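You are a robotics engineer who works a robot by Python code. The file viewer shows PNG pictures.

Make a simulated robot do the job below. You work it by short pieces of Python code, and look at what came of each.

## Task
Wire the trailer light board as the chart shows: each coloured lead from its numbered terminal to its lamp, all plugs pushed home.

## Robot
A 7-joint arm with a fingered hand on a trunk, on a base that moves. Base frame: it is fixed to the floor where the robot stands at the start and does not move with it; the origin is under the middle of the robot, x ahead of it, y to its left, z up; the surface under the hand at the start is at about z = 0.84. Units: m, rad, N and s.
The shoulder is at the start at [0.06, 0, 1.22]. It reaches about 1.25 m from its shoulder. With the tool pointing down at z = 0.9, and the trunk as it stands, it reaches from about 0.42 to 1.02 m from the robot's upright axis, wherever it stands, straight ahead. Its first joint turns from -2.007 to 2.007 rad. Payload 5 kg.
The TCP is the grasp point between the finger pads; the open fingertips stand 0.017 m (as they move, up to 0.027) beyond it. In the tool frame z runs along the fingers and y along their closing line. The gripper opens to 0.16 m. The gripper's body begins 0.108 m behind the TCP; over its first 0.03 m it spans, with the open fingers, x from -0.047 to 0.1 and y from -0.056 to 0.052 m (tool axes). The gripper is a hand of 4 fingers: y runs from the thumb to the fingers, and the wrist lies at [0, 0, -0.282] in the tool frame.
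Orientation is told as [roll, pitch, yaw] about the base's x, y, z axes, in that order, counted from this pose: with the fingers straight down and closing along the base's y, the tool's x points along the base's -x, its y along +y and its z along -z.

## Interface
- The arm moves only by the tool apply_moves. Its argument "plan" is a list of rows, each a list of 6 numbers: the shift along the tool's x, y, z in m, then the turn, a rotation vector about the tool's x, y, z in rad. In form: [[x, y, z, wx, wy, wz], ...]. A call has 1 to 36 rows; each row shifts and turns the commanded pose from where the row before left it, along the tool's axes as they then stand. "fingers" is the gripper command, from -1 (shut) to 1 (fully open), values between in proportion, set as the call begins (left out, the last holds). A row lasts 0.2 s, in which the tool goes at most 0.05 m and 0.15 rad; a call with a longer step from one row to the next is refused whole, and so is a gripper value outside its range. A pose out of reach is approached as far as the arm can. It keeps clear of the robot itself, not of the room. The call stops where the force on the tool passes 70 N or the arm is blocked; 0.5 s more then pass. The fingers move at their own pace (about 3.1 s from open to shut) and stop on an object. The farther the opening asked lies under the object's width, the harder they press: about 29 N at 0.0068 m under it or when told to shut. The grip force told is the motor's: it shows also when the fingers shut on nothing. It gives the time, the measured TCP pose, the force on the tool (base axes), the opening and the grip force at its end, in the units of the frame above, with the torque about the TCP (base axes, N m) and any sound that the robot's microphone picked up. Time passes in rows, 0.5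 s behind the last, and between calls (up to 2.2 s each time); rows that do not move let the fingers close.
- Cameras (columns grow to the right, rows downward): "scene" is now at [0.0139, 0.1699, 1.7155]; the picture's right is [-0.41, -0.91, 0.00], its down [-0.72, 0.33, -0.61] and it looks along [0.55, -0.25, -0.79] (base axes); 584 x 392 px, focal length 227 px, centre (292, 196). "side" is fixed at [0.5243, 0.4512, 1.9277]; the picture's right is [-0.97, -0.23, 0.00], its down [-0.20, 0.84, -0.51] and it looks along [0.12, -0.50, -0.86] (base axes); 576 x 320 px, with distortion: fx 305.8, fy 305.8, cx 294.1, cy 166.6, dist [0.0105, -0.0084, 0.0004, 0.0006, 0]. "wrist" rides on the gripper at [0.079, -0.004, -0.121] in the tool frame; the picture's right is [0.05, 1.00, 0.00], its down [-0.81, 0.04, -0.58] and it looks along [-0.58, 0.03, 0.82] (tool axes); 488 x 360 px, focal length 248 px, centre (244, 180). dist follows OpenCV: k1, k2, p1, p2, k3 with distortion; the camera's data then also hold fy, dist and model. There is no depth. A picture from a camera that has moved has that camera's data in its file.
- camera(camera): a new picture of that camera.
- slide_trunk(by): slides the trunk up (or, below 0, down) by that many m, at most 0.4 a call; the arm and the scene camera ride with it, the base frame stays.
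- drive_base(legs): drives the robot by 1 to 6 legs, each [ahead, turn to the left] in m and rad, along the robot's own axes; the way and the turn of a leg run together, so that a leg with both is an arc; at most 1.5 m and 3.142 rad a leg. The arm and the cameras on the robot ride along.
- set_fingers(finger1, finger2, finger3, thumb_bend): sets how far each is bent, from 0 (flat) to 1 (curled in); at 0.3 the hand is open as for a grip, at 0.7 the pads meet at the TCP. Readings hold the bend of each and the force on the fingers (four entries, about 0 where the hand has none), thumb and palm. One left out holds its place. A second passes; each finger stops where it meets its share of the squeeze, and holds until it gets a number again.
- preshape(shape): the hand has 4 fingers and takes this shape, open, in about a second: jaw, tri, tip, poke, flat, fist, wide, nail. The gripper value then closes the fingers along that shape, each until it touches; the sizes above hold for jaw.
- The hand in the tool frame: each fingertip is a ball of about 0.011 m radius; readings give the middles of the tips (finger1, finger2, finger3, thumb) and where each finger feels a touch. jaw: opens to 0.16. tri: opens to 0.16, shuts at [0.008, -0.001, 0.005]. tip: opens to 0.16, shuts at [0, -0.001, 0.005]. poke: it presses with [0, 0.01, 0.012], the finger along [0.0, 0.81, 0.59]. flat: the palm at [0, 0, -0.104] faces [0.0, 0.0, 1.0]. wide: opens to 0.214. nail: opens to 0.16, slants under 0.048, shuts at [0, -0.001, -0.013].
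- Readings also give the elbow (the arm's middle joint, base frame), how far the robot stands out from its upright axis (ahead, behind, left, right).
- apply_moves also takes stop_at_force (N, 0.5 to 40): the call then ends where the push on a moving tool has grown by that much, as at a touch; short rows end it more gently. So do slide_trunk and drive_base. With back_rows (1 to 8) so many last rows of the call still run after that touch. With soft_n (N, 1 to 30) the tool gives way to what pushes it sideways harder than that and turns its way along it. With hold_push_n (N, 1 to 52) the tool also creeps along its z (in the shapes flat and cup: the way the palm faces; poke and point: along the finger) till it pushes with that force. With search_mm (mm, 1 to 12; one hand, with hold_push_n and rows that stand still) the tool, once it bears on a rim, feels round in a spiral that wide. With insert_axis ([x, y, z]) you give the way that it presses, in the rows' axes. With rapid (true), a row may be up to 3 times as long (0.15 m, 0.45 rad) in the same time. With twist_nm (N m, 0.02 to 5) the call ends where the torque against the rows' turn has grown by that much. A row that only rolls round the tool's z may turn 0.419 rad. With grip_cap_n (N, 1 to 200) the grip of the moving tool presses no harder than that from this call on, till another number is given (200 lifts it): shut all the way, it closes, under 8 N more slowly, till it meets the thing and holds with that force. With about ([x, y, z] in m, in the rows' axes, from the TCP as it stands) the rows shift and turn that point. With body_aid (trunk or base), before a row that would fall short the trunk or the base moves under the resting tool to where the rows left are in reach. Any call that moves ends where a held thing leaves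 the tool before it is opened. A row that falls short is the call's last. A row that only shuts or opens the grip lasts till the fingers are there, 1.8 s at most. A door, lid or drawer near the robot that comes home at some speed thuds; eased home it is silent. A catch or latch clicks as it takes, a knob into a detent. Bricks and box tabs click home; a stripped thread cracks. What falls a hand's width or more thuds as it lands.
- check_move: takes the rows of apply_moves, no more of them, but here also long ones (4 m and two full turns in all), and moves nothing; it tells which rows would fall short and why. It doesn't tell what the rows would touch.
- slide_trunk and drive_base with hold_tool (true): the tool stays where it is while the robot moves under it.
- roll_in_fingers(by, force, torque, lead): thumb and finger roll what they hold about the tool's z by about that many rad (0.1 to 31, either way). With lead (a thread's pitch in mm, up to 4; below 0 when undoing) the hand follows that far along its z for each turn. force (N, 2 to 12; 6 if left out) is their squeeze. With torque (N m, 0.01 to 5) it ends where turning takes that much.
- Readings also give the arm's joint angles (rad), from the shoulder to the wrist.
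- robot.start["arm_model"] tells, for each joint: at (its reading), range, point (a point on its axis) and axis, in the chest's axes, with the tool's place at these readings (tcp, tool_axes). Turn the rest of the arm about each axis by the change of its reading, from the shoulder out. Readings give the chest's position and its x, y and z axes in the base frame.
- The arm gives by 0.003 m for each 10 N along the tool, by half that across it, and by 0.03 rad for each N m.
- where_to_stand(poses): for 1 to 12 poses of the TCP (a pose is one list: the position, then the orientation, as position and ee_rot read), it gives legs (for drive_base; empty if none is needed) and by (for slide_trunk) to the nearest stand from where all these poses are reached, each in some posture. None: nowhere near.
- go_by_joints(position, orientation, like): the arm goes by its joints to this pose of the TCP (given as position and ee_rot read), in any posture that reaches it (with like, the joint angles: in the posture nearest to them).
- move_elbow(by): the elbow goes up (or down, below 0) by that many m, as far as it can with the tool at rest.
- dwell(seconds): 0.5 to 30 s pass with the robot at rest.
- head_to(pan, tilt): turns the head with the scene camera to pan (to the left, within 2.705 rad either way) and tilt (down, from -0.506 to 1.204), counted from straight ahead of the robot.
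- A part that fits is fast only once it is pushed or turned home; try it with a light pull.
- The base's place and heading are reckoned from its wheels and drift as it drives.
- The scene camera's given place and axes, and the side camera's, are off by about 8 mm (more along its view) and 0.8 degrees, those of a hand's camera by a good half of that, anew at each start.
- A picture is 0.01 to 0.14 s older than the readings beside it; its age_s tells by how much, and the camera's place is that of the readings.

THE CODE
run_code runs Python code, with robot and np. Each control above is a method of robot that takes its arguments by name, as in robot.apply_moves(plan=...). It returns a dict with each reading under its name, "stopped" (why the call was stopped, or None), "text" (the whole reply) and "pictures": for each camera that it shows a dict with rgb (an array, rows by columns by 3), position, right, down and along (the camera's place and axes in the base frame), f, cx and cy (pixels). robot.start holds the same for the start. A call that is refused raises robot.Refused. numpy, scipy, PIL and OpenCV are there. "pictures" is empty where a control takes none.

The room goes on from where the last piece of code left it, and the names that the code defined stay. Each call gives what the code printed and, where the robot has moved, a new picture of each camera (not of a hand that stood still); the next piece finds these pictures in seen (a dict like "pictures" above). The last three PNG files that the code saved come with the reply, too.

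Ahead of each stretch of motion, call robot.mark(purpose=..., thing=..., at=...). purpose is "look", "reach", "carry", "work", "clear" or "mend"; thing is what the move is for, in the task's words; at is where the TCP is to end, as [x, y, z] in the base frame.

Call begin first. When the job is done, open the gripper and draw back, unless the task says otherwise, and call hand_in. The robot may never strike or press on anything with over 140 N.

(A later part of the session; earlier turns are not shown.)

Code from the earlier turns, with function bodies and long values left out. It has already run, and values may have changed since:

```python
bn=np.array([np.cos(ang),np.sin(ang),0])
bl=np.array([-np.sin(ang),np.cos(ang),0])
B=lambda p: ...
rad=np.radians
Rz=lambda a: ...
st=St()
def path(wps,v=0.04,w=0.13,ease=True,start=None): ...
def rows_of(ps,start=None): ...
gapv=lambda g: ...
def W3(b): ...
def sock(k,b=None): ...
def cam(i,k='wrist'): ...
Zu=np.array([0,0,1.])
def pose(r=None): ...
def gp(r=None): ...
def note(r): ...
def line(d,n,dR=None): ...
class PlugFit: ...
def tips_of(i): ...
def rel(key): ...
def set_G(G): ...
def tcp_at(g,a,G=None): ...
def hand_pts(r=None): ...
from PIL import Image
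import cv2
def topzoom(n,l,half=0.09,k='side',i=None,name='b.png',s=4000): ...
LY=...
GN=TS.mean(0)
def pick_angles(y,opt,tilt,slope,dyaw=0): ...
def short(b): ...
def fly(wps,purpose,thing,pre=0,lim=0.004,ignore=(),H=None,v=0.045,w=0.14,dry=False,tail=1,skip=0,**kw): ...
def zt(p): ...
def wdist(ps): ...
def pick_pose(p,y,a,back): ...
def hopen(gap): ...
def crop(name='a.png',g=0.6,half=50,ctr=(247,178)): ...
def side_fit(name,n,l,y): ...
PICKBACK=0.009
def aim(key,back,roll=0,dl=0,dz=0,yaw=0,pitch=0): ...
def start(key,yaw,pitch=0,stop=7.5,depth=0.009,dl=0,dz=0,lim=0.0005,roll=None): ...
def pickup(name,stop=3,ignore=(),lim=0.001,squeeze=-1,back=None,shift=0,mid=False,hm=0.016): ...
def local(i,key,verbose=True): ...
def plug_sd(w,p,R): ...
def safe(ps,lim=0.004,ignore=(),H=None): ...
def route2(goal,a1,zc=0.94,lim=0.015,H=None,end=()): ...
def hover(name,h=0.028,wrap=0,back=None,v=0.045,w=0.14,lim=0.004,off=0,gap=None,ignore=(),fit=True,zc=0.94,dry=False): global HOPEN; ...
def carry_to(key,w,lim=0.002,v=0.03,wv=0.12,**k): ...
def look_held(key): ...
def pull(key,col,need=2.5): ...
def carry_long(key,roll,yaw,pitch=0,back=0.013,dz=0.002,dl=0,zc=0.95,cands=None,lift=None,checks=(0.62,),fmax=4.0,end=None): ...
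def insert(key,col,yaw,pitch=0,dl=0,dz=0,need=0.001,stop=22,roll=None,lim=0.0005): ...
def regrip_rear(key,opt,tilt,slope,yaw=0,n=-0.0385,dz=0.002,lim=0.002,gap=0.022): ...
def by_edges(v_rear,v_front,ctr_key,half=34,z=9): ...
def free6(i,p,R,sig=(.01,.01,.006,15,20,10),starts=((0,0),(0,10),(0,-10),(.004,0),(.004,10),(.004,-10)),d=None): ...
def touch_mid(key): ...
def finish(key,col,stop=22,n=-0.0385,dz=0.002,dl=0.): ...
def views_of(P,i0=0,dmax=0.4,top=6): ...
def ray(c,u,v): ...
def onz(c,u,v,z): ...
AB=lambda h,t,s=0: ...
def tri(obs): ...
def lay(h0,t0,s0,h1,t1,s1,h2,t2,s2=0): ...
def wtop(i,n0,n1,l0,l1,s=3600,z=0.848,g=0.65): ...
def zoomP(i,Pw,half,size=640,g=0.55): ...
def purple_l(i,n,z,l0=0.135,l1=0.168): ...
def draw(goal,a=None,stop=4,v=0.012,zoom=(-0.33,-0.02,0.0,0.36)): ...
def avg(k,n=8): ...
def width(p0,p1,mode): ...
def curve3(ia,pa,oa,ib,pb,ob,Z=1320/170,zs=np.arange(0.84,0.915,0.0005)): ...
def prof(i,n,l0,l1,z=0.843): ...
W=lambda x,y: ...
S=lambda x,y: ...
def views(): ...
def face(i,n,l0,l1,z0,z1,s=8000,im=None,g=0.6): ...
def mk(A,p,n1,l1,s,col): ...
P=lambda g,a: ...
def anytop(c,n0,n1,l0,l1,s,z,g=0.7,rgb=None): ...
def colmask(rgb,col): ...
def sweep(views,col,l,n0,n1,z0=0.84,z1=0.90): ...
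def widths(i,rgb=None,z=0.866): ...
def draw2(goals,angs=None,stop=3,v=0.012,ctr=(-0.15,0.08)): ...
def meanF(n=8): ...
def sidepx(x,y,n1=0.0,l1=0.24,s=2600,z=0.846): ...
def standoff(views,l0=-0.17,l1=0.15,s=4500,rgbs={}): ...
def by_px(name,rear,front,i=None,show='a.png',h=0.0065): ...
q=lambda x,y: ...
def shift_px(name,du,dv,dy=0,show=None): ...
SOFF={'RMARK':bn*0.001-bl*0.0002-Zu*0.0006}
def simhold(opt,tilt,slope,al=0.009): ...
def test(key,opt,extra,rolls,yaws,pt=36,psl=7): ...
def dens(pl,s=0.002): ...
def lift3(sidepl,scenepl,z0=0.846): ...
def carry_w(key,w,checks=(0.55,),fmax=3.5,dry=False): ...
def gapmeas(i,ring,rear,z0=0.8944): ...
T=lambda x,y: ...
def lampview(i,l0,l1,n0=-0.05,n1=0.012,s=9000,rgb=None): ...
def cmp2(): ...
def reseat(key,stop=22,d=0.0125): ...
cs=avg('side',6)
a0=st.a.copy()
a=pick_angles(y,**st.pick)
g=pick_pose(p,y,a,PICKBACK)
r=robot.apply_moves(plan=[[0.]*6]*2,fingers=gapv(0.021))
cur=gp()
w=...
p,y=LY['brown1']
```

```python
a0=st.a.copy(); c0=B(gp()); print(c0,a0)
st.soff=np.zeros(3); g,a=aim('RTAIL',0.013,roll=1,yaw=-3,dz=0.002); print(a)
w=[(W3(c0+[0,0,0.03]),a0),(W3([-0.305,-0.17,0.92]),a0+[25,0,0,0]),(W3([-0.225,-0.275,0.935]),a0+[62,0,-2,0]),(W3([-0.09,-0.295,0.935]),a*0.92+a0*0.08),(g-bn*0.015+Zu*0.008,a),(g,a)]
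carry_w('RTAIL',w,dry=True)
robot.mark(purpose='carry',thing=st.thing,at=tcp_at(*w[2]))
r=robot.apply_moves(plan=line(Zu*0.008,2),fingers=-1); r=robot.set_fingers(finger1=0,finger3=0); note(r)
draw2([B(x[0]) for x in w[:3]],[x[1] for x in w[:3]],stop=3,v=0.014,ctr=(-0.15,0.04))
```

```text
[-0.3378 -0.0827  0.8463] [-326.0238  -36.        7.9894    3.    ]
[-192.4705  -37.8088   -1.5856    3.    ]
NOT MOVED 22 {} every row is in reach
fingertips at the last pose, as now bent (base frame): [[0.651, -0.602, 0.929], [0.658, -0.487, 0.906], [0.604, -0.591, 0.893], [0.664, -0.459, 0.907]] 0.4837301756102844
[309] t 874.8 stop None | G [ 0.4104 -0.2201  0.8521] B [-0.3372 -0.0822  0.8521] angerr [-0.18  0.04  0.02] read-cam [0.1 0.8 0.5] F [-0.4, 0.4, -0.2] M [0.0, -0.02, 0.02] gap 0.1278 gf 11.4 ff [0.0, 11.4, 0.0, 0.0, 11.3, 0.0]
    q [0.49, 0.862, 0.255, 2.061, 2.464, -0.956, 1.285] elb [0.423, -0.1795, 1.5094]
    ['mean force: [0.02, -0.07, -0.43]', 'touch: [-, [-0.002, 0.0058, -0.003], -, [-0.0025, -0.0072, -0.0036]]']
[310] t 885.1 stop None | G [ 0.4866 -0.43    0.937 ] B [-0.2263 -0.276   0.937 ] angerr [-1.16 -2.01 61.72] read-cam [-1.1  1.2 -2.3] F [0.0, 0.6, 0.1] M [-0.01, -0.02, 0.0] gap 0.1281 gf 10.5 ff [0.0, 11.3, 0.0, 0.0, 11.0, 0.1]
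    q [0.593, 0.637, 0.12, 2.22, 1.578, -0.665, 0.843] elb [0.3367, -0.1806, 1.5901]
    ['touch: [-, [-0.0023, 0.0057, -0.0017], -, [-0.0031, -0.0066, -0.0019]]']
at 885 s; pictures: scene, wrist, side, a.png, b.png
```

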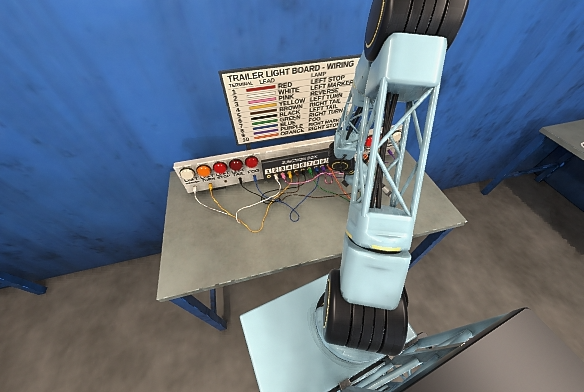

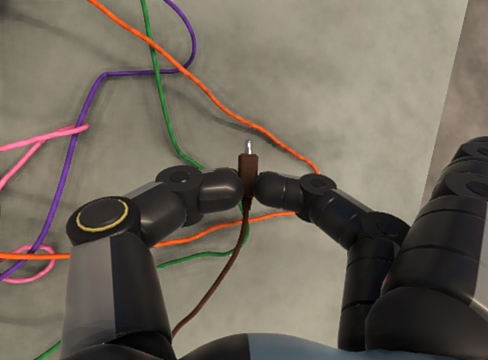

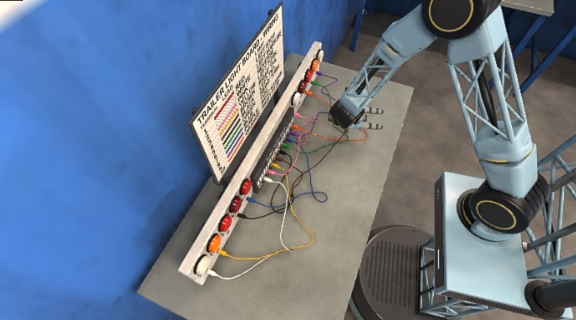

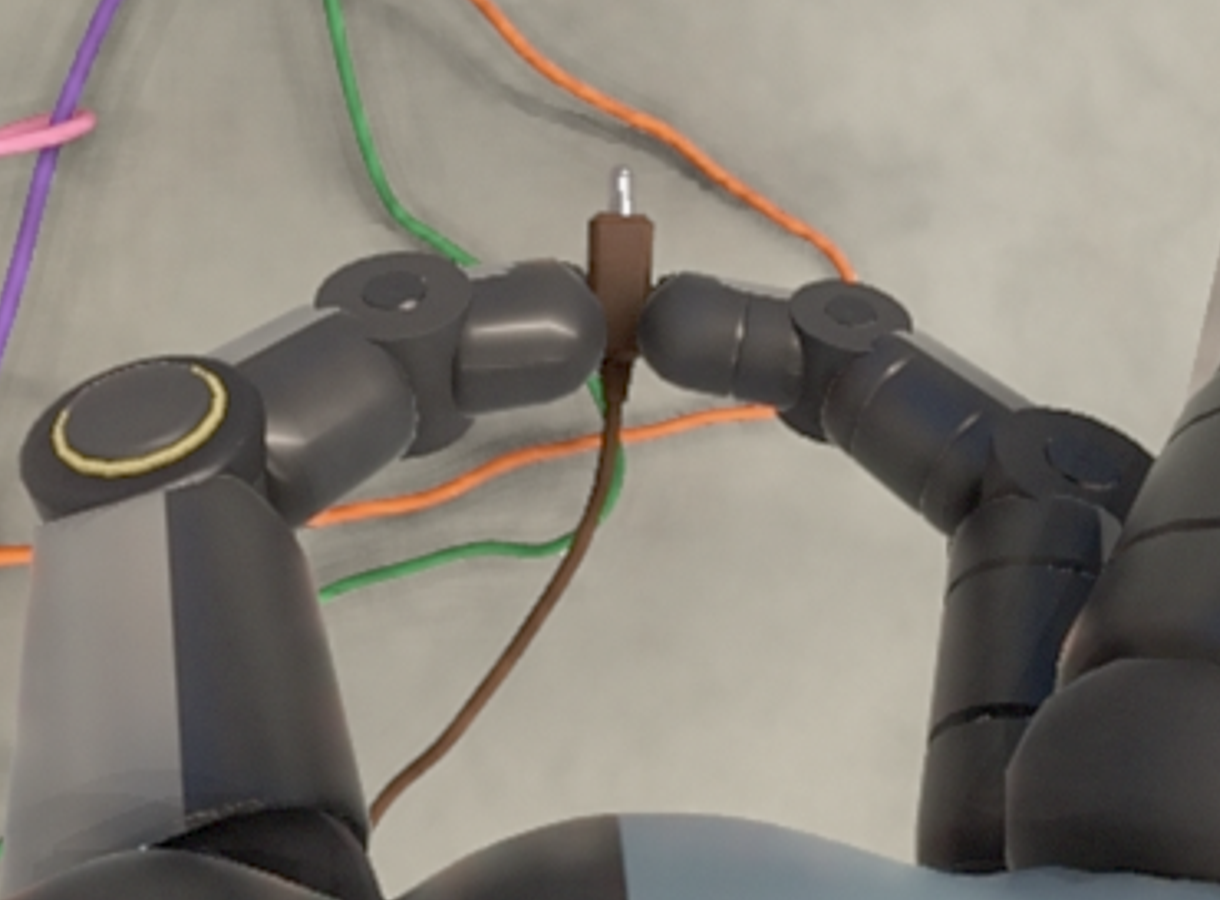

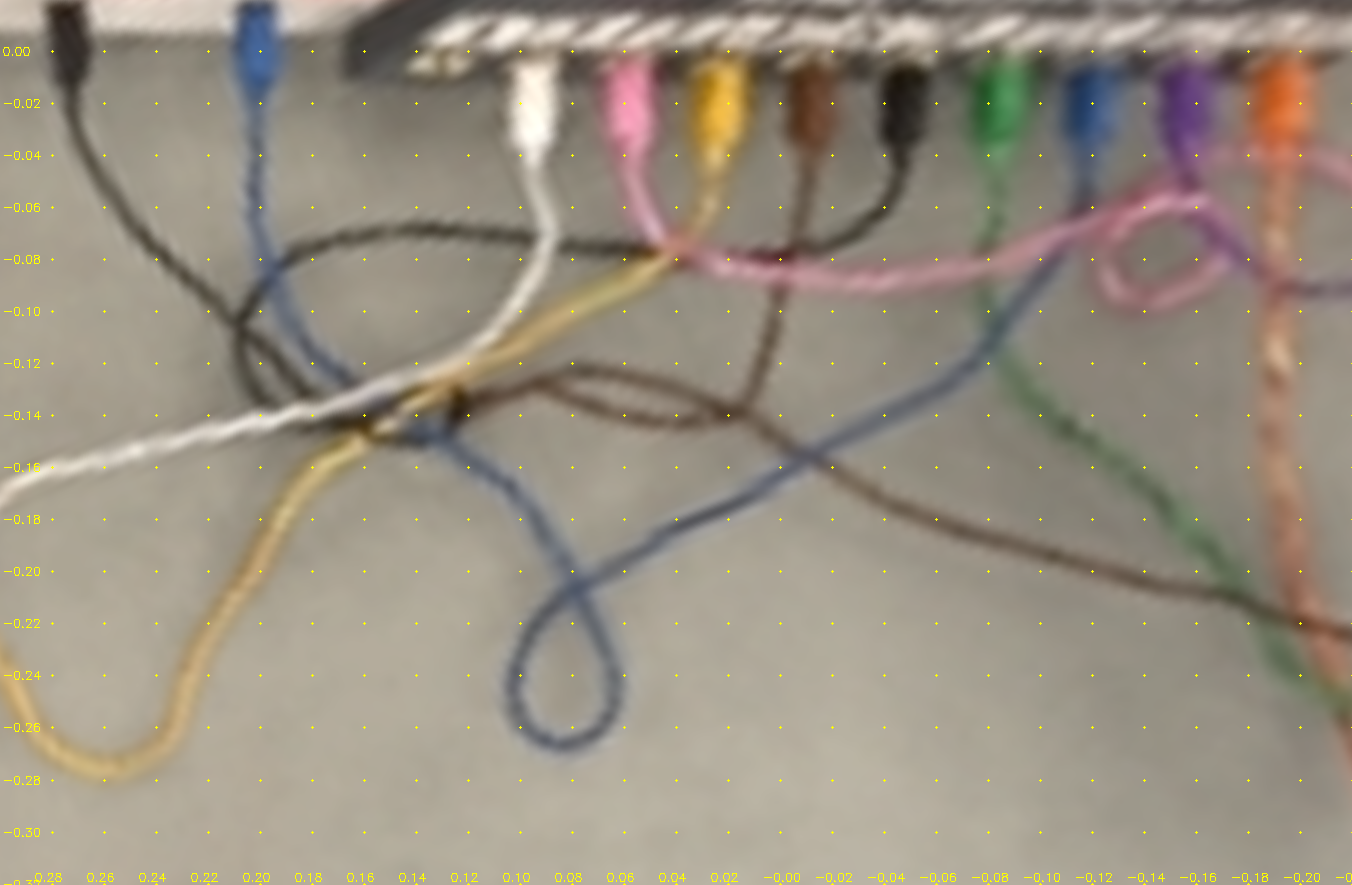

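```python
a0=st.a.copy()
draw2([[-0.195,-0.39,0.94]],[a0+[-4,0,0,0]],stop=2.2,v=0.014,ctr=(-0.15,0.04))
```

```text
[311] t 890.7 stop None | G [ 0.4971 -0.5483  0.9384] B [-0.1957 -0.3909  0.9384] angerr [ 0.06 -0.24 -3.75] read-cam [0.1 2.  1. ] F [0.0, 0.4, -0.2] M [-0.01, 0.01, -0.01] gap 0.1282 gf 11.4 ff [0.0, 11.1, 0.0, 0.1, 11.2, 0.0]
    q [0.724, 0.709, 0.087, 2.009, 1.686, -0.625, 0.606] elb [0.3283, -0.2337, 1.5655]
    ['touch: [-, [-0.002, 0.0063, -0.0019], -, [-0.0034, -0.0068, -0.0029]]']
at 891 s; pictures: scene, wrist, side, a.png, b.png
```

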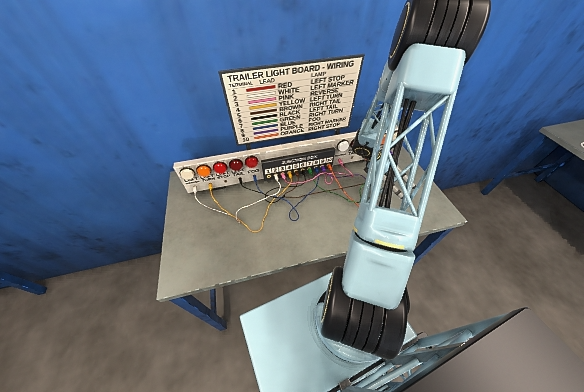

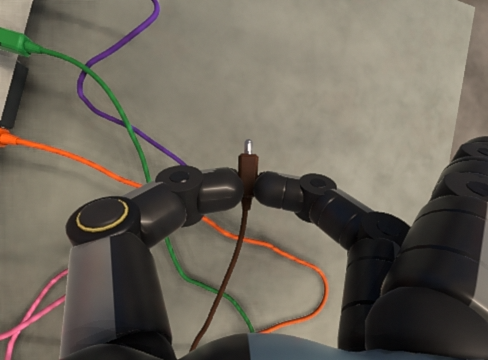

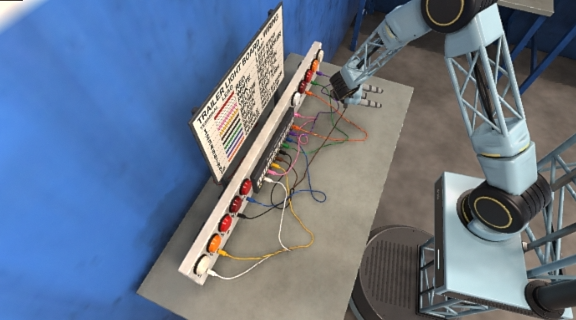

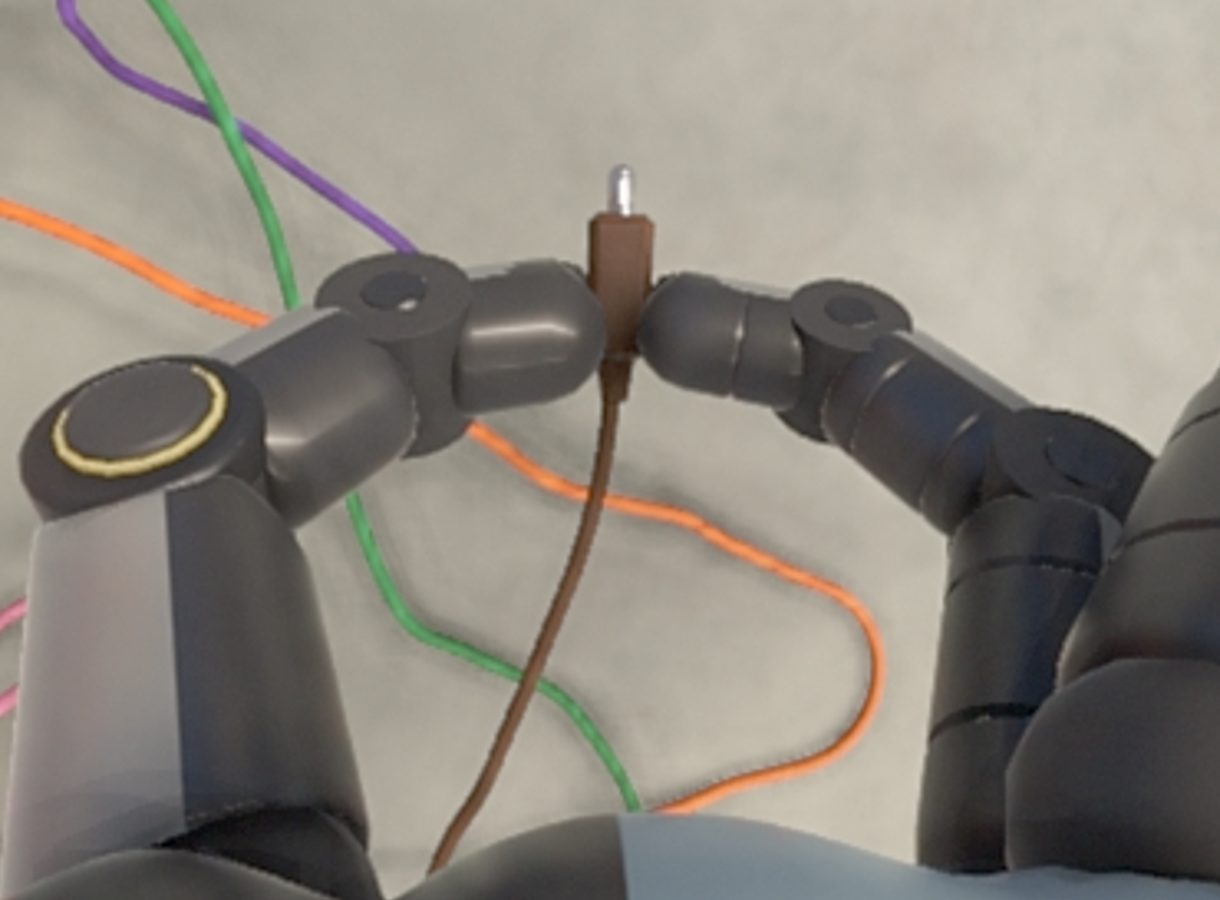

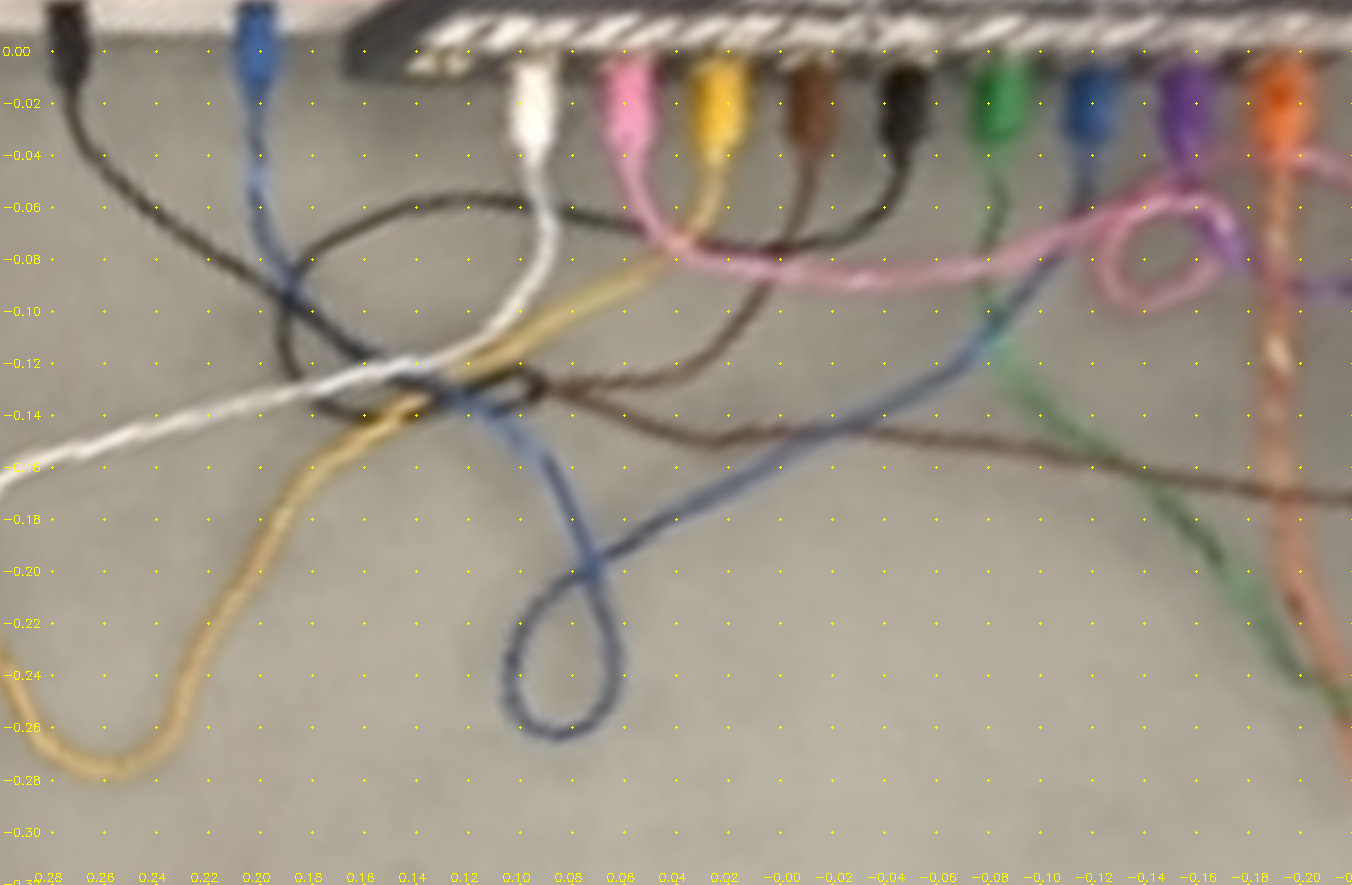

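```python
st.soff=np.zeros(3); a0=st.a.copy(); g,a=aim('RTAIL',0.015,roll=1,yaw=-3,dz=0.002)
w=[(W3([-0.11,-0.335,0.945]),a0*0.45+a*0.55),(W3([-0.05,-0.295,0.925]),a*0.97+a0*0.03),(g-bn*0.012+Zu*0.006,a),(g,a)]
carry_w('RTAIL',w,checks=())
```

```text
rows to 13 of 13 force [-0.9, -0.6, 0.5] grip 11.0
[312] t 893.7 stop None | G [ 0.6948 -0.4797  0.8969] B [-0.0126 -0.2895  0.8969] angerr [ 0.31  0.04 -0.41] read-cam [-1.4  0.3 -1.4] F [-0.9, -0.6, 0.5] M [0.01, 0.01, -0.09] gap 0.1282 gf 11.0 ff [0.0, 10.7, 0.1, 0.0, 10.5, 0.0]
    q [1.19, 0.906, 0.539, 1.913, 0.138, -0.143, 0.73] elb [0.2365, -0.3779, 1.4914]
    ['mean force: [-0.75, 0.44, -0.41]', 'touch: [-, [-0.0019, 0.0057, -0.0018], -, [-0.0033, -0.0065, -0.0031]]']
   arc RTAIL l,z mm [1.4 0.9] R 8.25 inliers 33 of 33
held: shift mm [ 1.  -0.1 -1.1] rot [ 0.9 -0.4 -1.1] cost 11600 [13004, 13010, 13000] tips mid in plug mm [-9.5  1.4 11.9]
pin tip from RTAIL: n -11.6 l -1.1 z 0.7 mm; roll,pitch,yaw [ 2.2 -0.2 -4.5]
at 894 s; pictures: scene, wrist, side, a.png
```

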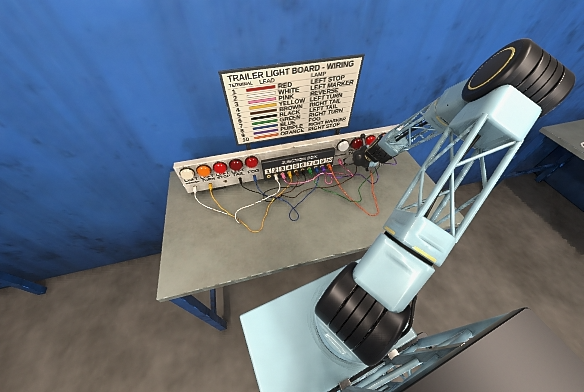

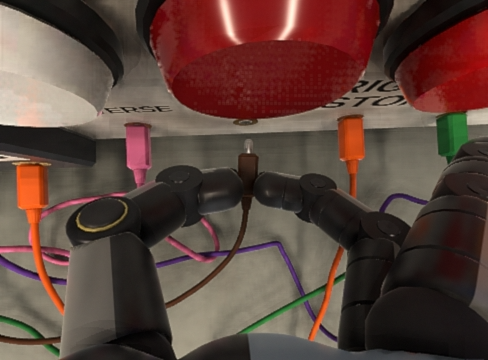

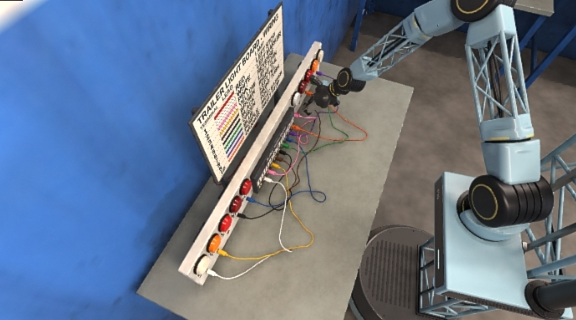

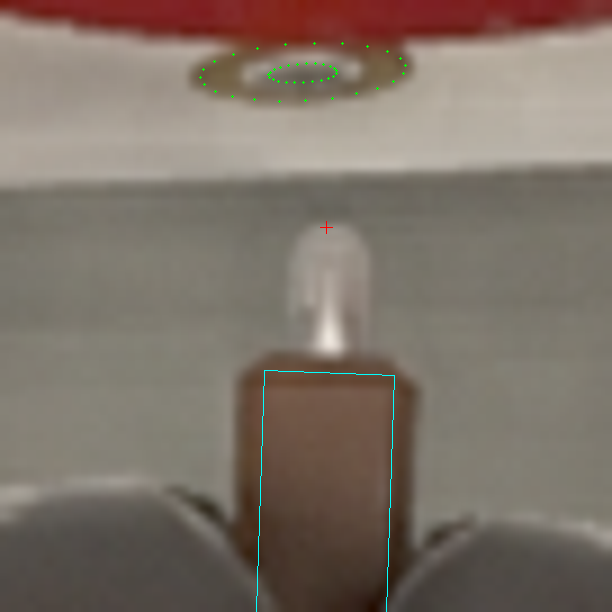

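```python
SOFF['RTAIL']=bn*0.0003+bl*0.0012
st.soff=SOFF['RTAIL'].copy()
start('RTAIL',yaw=-3,roll=2,stop=6)
st.soff=SOFF['RTAIL'].copy(); rel('RTAIL'); cmp2()
```

```text
[313] t 896.1 stop stopped in row 9: the force on the tool changed by as much as was asked; the commanded pose now lies on the row's line, as far along as the tool got | G [ 0.7091 -0.483   0.8948] B [ 0.002  -0.2903  0.8948] angerr [-0.43 -0.08  0.15] read-cam [-0.1  1.3 -0.8] F [0.3, -0.1, 0.5] M [-0.08, 0.0, -0.08] gap 0.1282 gf 11.7 ff [0.1, 11.4, 0.0, 0.0, 11.7, 0.0]
    q [1.164, 0.916, 0.527, 1.876, 0.134, -0.119, 0.717] elb [0.2459, -0.3716, 1.4883]
    ['touch: [-, [-0.0019, 0.0057, -0.0025], -, [-0.0024, -0.0068, -0.0012]]', "stopped in row 9: the force on the tool changed by as much as was asked; the commanded pose now lies on the row's line, as far along as the tool got"]
   arc: too few points 0
   socket offset from 0 neighbours [0. 0.]
pin tip from RTAIL: n 2.0 l -0.0 z 0.5 mm; roll,pitch,yaw [ 1.6 -0.2 -2.8]
pin tip from RTAIL: n 1.7 l -1.2 z 0.5 mm; roll,pitch,yaw [ 1.6 -0.2 -2.8]
at 896 s; pictures: scene, wrist, side, a.png
```

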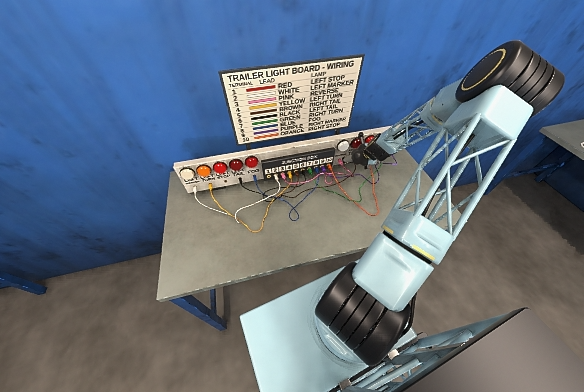

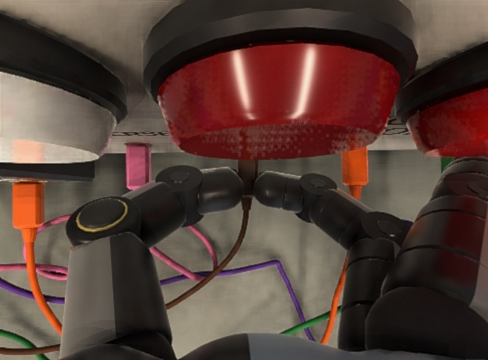

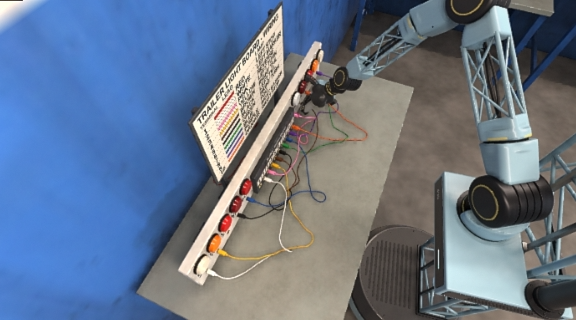

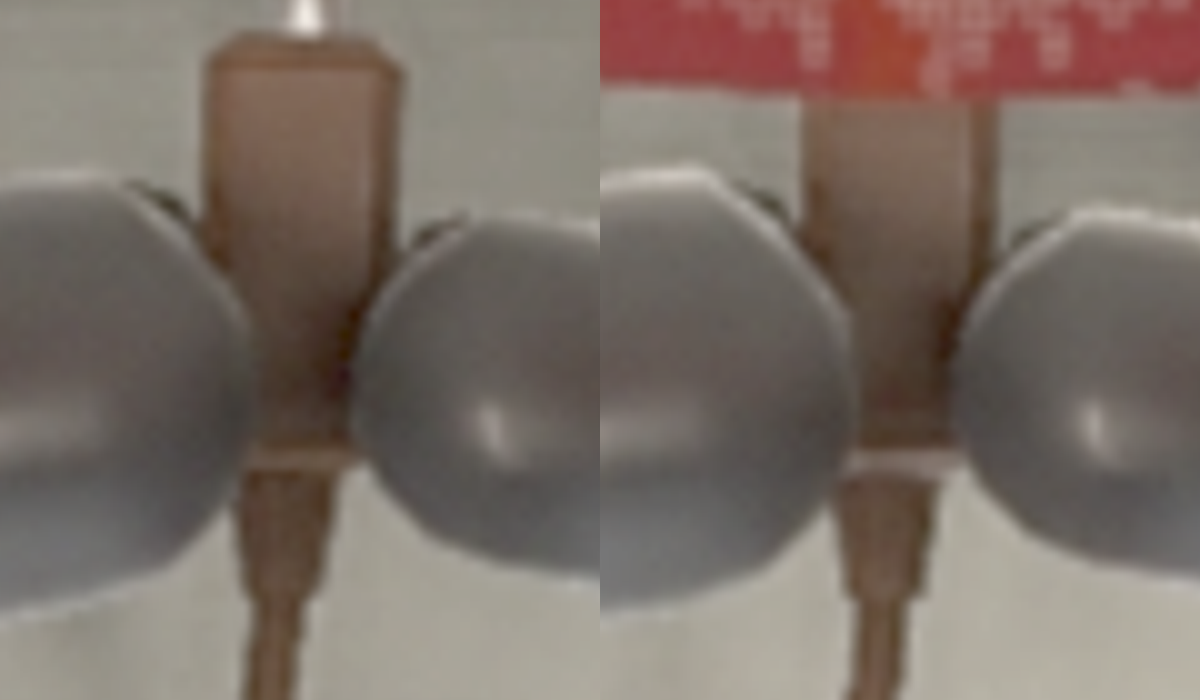

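```python
ims=[]
for i,k in ((285,'RTURN'),(297,'RSTOP'),(313,'RTAIL'),(286,'RTURN'),(298,'RSTOP'),(275,'REV')):
    l=B(sock(k))[1]; A=lampview(i,l-0.025,l+0.025,n0=-0.05,n1=0.006,s=9000)[:500,:448]; cv2.putText(A,str(i),(300,20),0,0.6,(255,255,0),2)
    y=int((0.006+0.034)*9000); cv2.line(A,(0,y),(448,y),(0,255,255),1); ims.append(A)
Image.fromarray(np.vstack([np.hstack(ims[:3]),np.hstack(ims[3:])])).save('a.png')
```

```text
at 896 s; pictures: a.png
```

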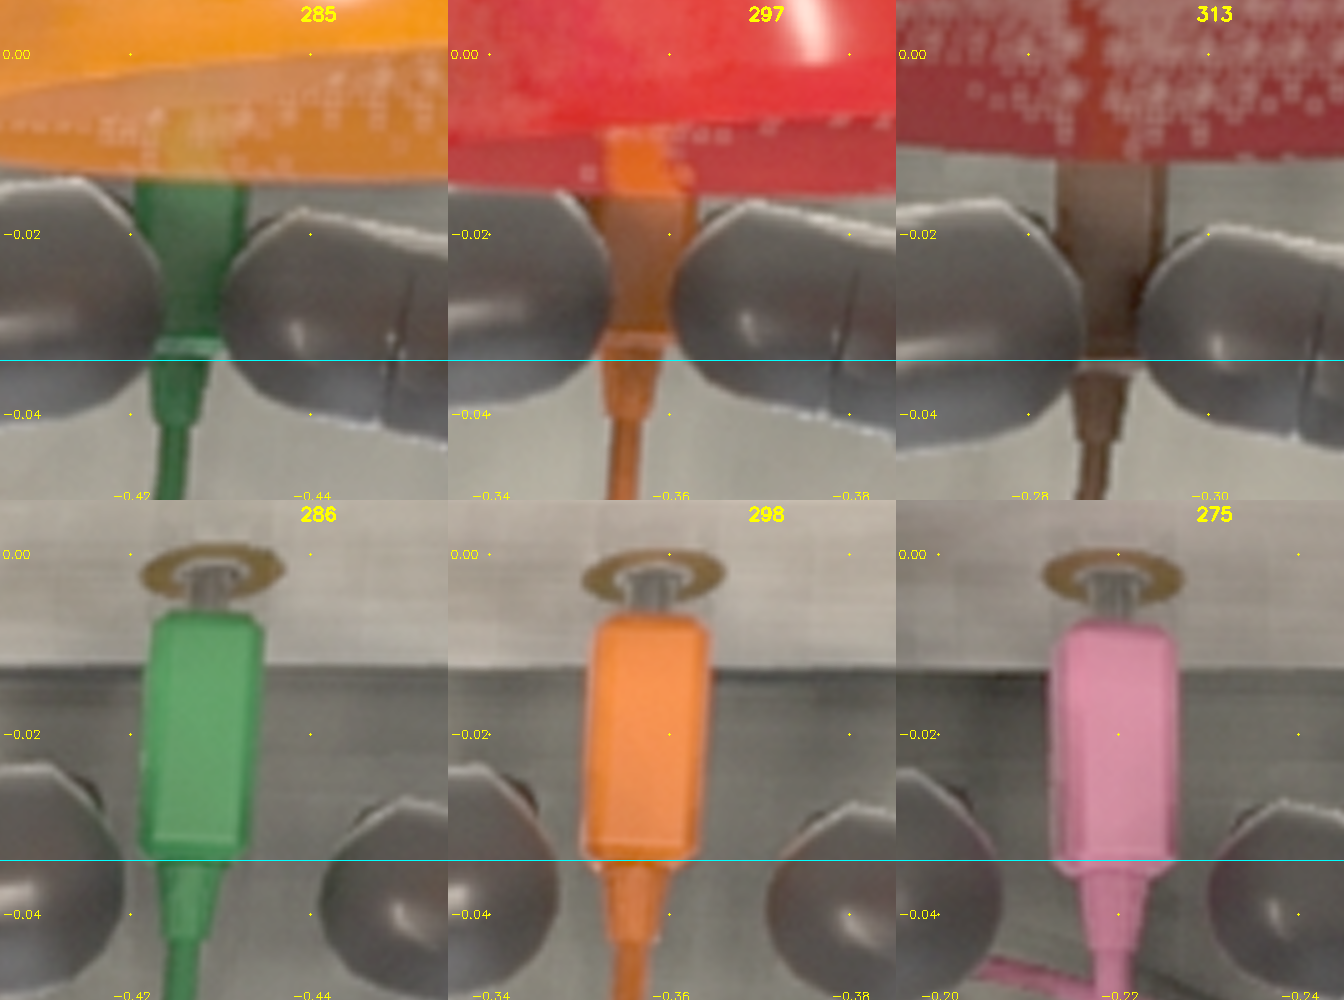

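```python
robot.mark(purpose='work',thing='brown lead into its socket',at=[float(x) for x in pose()[0]+bn*0.002])
r=robot.apply_moves(plan=line(bn*0.007+bl*0.0007,4)+[[0.]*6],stop_at_force=8.5); note(r); rel('RTAIL'); cmp2()
```

```text
[314] t 897.3 stop stopped in row 3: the force on the tool changed by as much as was asked; the commanded pose now lies on the row's line, as far along as the tool got | G [ 0.7112 -0.4817  0.8943] B [ 0.0039 -0.2887  0.8943] angerr [-0.37  0.05 -0.06] read-cam [-0.4  1.6 -1.1] F [2.5, -1.7, 1.9] M [-0.09, 0.05, -0.01] gap 0.1282 gf 10.9 ff [0.0, 11.0, 0.0, 0.1, 10.4, 0.0]
    q [1.159, 0.916, 0.522, 1.873, 0.138, -0.117, 0.717] elb [0.2479, -0.3772, 1.4876]
    ['touch: [-, [-0.0016, 0.0062, -0.0021], -, [-0.002, -0.0073, -0.0018]]', "stopped in row 3: the force on the tool changed by as much as was asked; the commanded pose now lies on the row's line, as far along as the tool got"]
pin tip from RTAIL: n 3.6 l 0.5 z -0.0 mm; roll,pitch,yaw [ 1.6 -0.  -3.1]
at 897 s; pictures: scene, wrist, side, a.png
```

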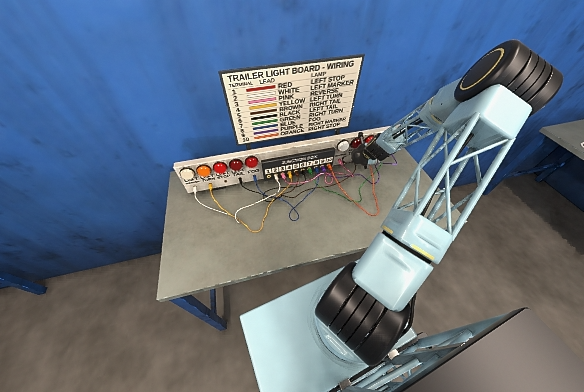

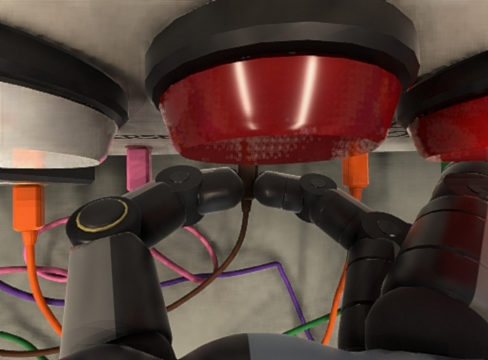

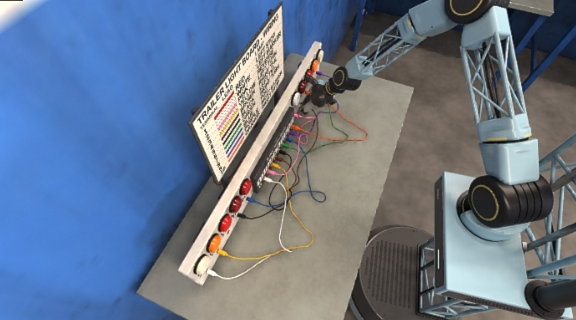

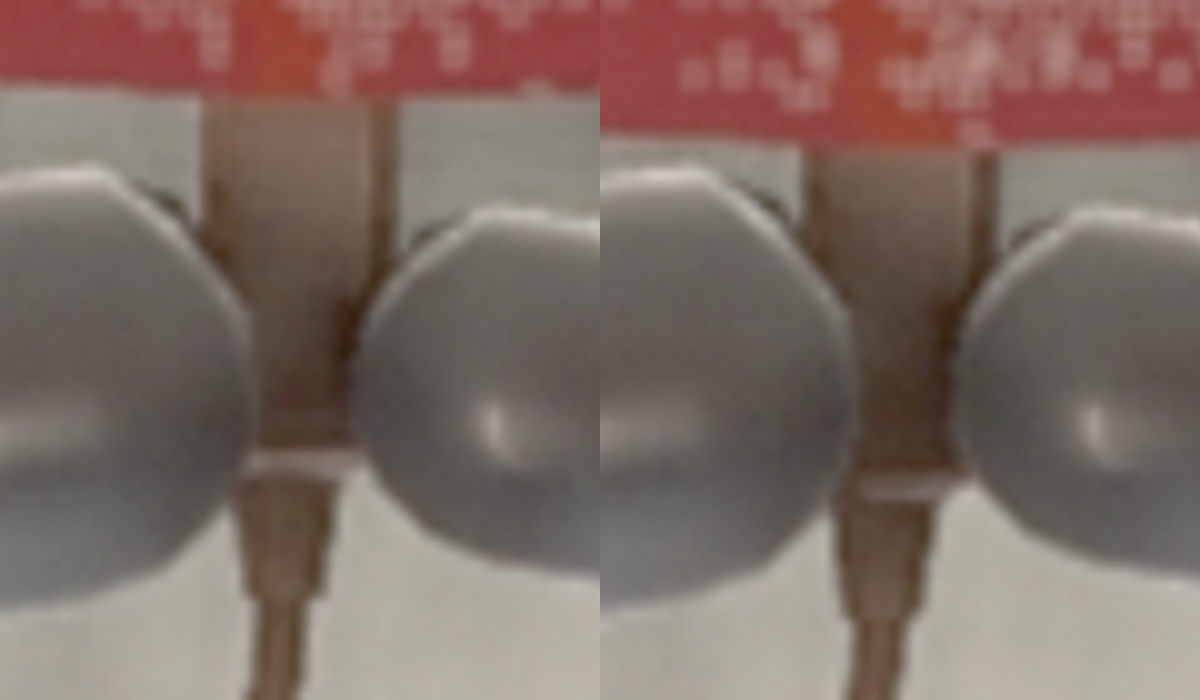

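```python
st.soff=SOFF['RTAIL'].copy()
regrip_rear('RTAIL','B',46,-7,yaw=0,n=-0.039,dz=0.003,lim=0.001)
st.soff=SOFF['RTAIL'].copy()
```

```text
[315] t 899.6 stop None | G [ 0.668  -0.4752  0.8974] B [-0.0398 -0.2896  0.8974] angerr [ 0.16 -0.17  0.42] read-cam [-0.   1.2  0.6] F [-0.3, -1.3, 0.4] M [-0.01, 0.01, 0.02] gap 0.0222 gf 0.0 ff [0.0, 0.0, 0.1, 0.0, 0.0, 0.1]
    q [1.408, 1.077, 0.761, 1.911, -0.012, -0.201, 0.675] elb [0.1612, -0.4424, 1.4227]
   arc RTAIL l,z mm [ 0.8 -2.9] R 8.25 inliers 49 of 60
   tips [[-39.9, -21.9, 0.6], [-39.8, 23.0, 5.5]]
at 900 s; pictures: scene, wrist, side, a.png
```

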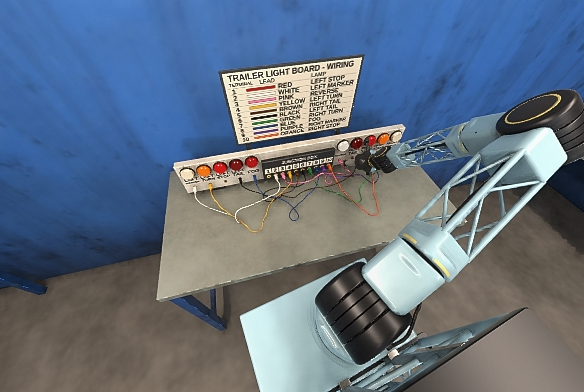

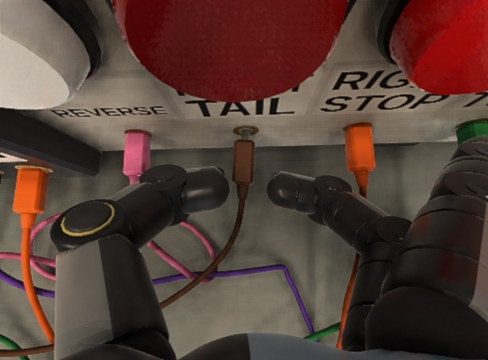

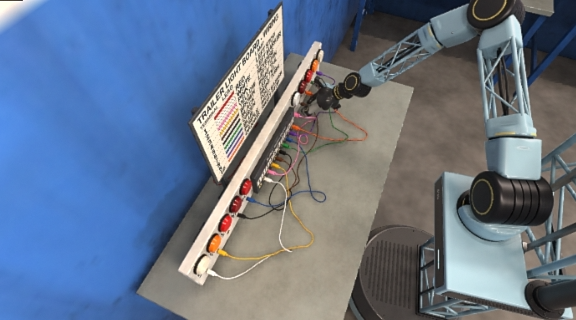

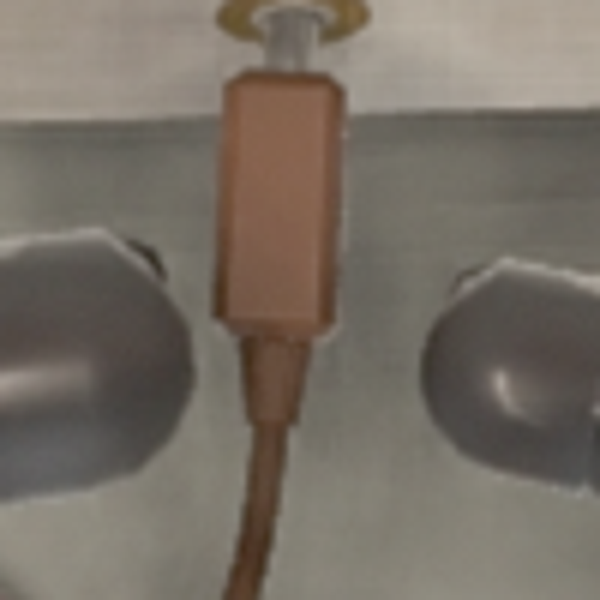

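```python
finish('RTAIL','brown',n=-0.0396,dz=0.003,stop=24)
```

```text
trim mm [0.5 1.3 0.1]
   squeeze 29.0 [0.15, 0.74, 0.16, 0.58]
[316] t 902.6 stop None | G [ 0.6682 -0.4736  0.8974] B [-0.0399 -0.2881  0.8974] angerr [ 0.12 -0.15  0.32] read-cam [-0.3  0.   0.8] F [-3.0, 1.4, 0.5] M [0.01, -0.06, 0.02] gap 0.1336 gf 26.5 ff [0.0, 27.1, 0.0, 0.0, 26.2, 0.0]
    q [1.412, 1.077, 0.763, 1.913, -0.014, -0.202, 0.675] elb [0.1604, -0.4447, 1.4242]
    ['mean force: [-2.58, 0.53, 0.72]', 'touch: [-, [0.001, 0.003, -0.0053], -, [0.0019, -0.0085, -0.0066]]']
   pinch at [-34.4   2.   -0.2] centring [-1.6  0.6]
[317] t 904.8 stop stopped in row 8: the force on the tool changed by as much as was asked; the commanded pose now lies on the row's line, as far along as the tool got | G [ 0.6724 -0.477   0.8994] B [-0.0352 -0.2907  0.8994] angerr [ 0.23 -0.32  0.75] read-cam [-0.3  1.4 -1.7] F [-2.9, -1.2, 3.5] M [-0.01, -0.04, 0.04] gap 0.1331 gf 27.5 ff [0.0, 27.7, 0.0, 0.0, 27.5, 0.1]
    q [1.41, 1.08, 0.764, 1.901, -0.016, -0.194, 0.672] elb [0.1619, -0.4444, 1.422]
    ['touch: [-, [0.0007, 0.0028, -0.0049], -, [0.0017, -0.0104, -0.0058]]', "stopped in row 8: the force on the tool changed by as much as was asked; the commanded pose now lies on the row's line, as far along as the tool got"]
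   moved n,l,z mm [ 4.7 -2.6  2. ] NO SNAP
   pinch at [-29.5   1.2   0. ]
Traceback (most recent call last):
  File "code401", line 1, in <module>
    finish('RTAIL','brown',n=-0.0396,dz=0.003,stop=24)
    ~~~~~~^^^^^^^^^^^^^^^^^^^^^^^^^^^^^^^^^^^^^^^^^^^^
  File "code207", line 15, in finish
    if not ok: print('   pinch at',(touch_mid(key)*1e3).round(1)); raise SystemExit
                                                                   ^^^^^^^^^^^^^^^^
SystemExit
at 905 s; pictures: scene, wrist, side, a.png
```

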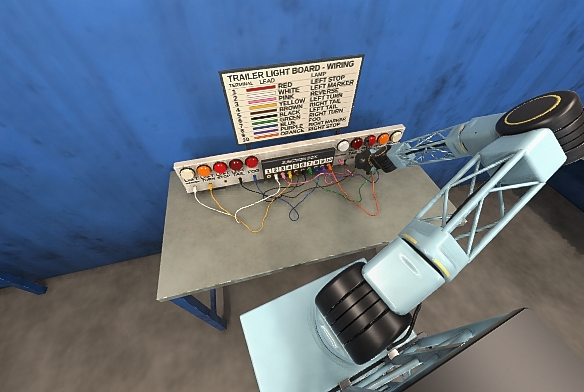

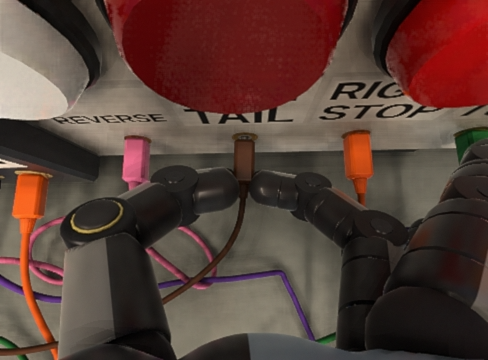

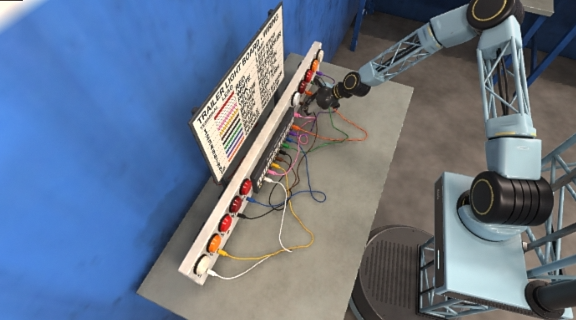

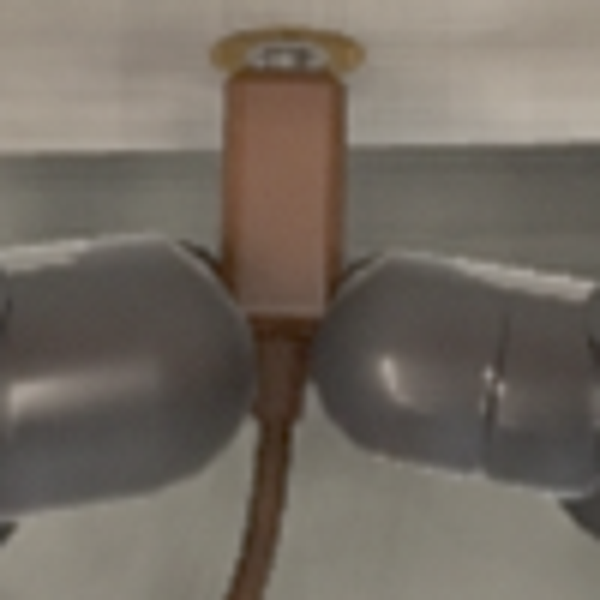

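```python
print(short(safe([(pose()[0]+bn*0.004,pose()[1])],0.008,(),hand_pts())))
robot.mark(purpose='work',thing='brown lead: push the plug home',at=[float(x) for x in pose()[0]+bn*0.004])
g0=gp(); r=robot.apply_moves(plan=line(Zu*0.0005+bn*0.002,1)+line(bn*0.014,7)+[[0.]*6],stop_at_force=25); note(r); dd=gp()-g0
print((np.array([dd@bn,dd@bl,dd[2]])*1e3).round(1)); crop()
```

```text
{'f1-board': 7.0, 'f1-plugRTURN': 2.2}
[318] t 907.0 stop stopped in row 8: the force on the tool changed by as much as was asked; the commanded pose now lies on the row's line, as far along as the tool got | G [ 0.6746 -0.4763  0.9006] B [-0.0331 -0.2897  0.9006] angerr [ 0.13 -0.26  0.72] read-cam [-2.  -0.3  0.8] F [-7.8, -0.6, 5.0] M [-0.06, -0.04, 0.06] gap 0.1329 gf 29.5 ff [0.0, 29.7, 0.0, 0.0, 29.4, 0.0]
    q [1.405, 1.079, 0.764, 1.895, -0.01, -0.188, 0.672] elb [0.1645, -0.4398, 1.4251]
    ['touch: [-, [0.0004, 0.003, -0.0067], -, [0.0022, -0.0095, -0.006]]', 'heard: snap', "stopped in row 8: the force on the tool changed by as much as was asked; the commanded pose now lies on the row's line, as far along as the tool got"]
[2.1 1.  1.3]
at 907 s; pictures: scene, wrist, side, a.png
```

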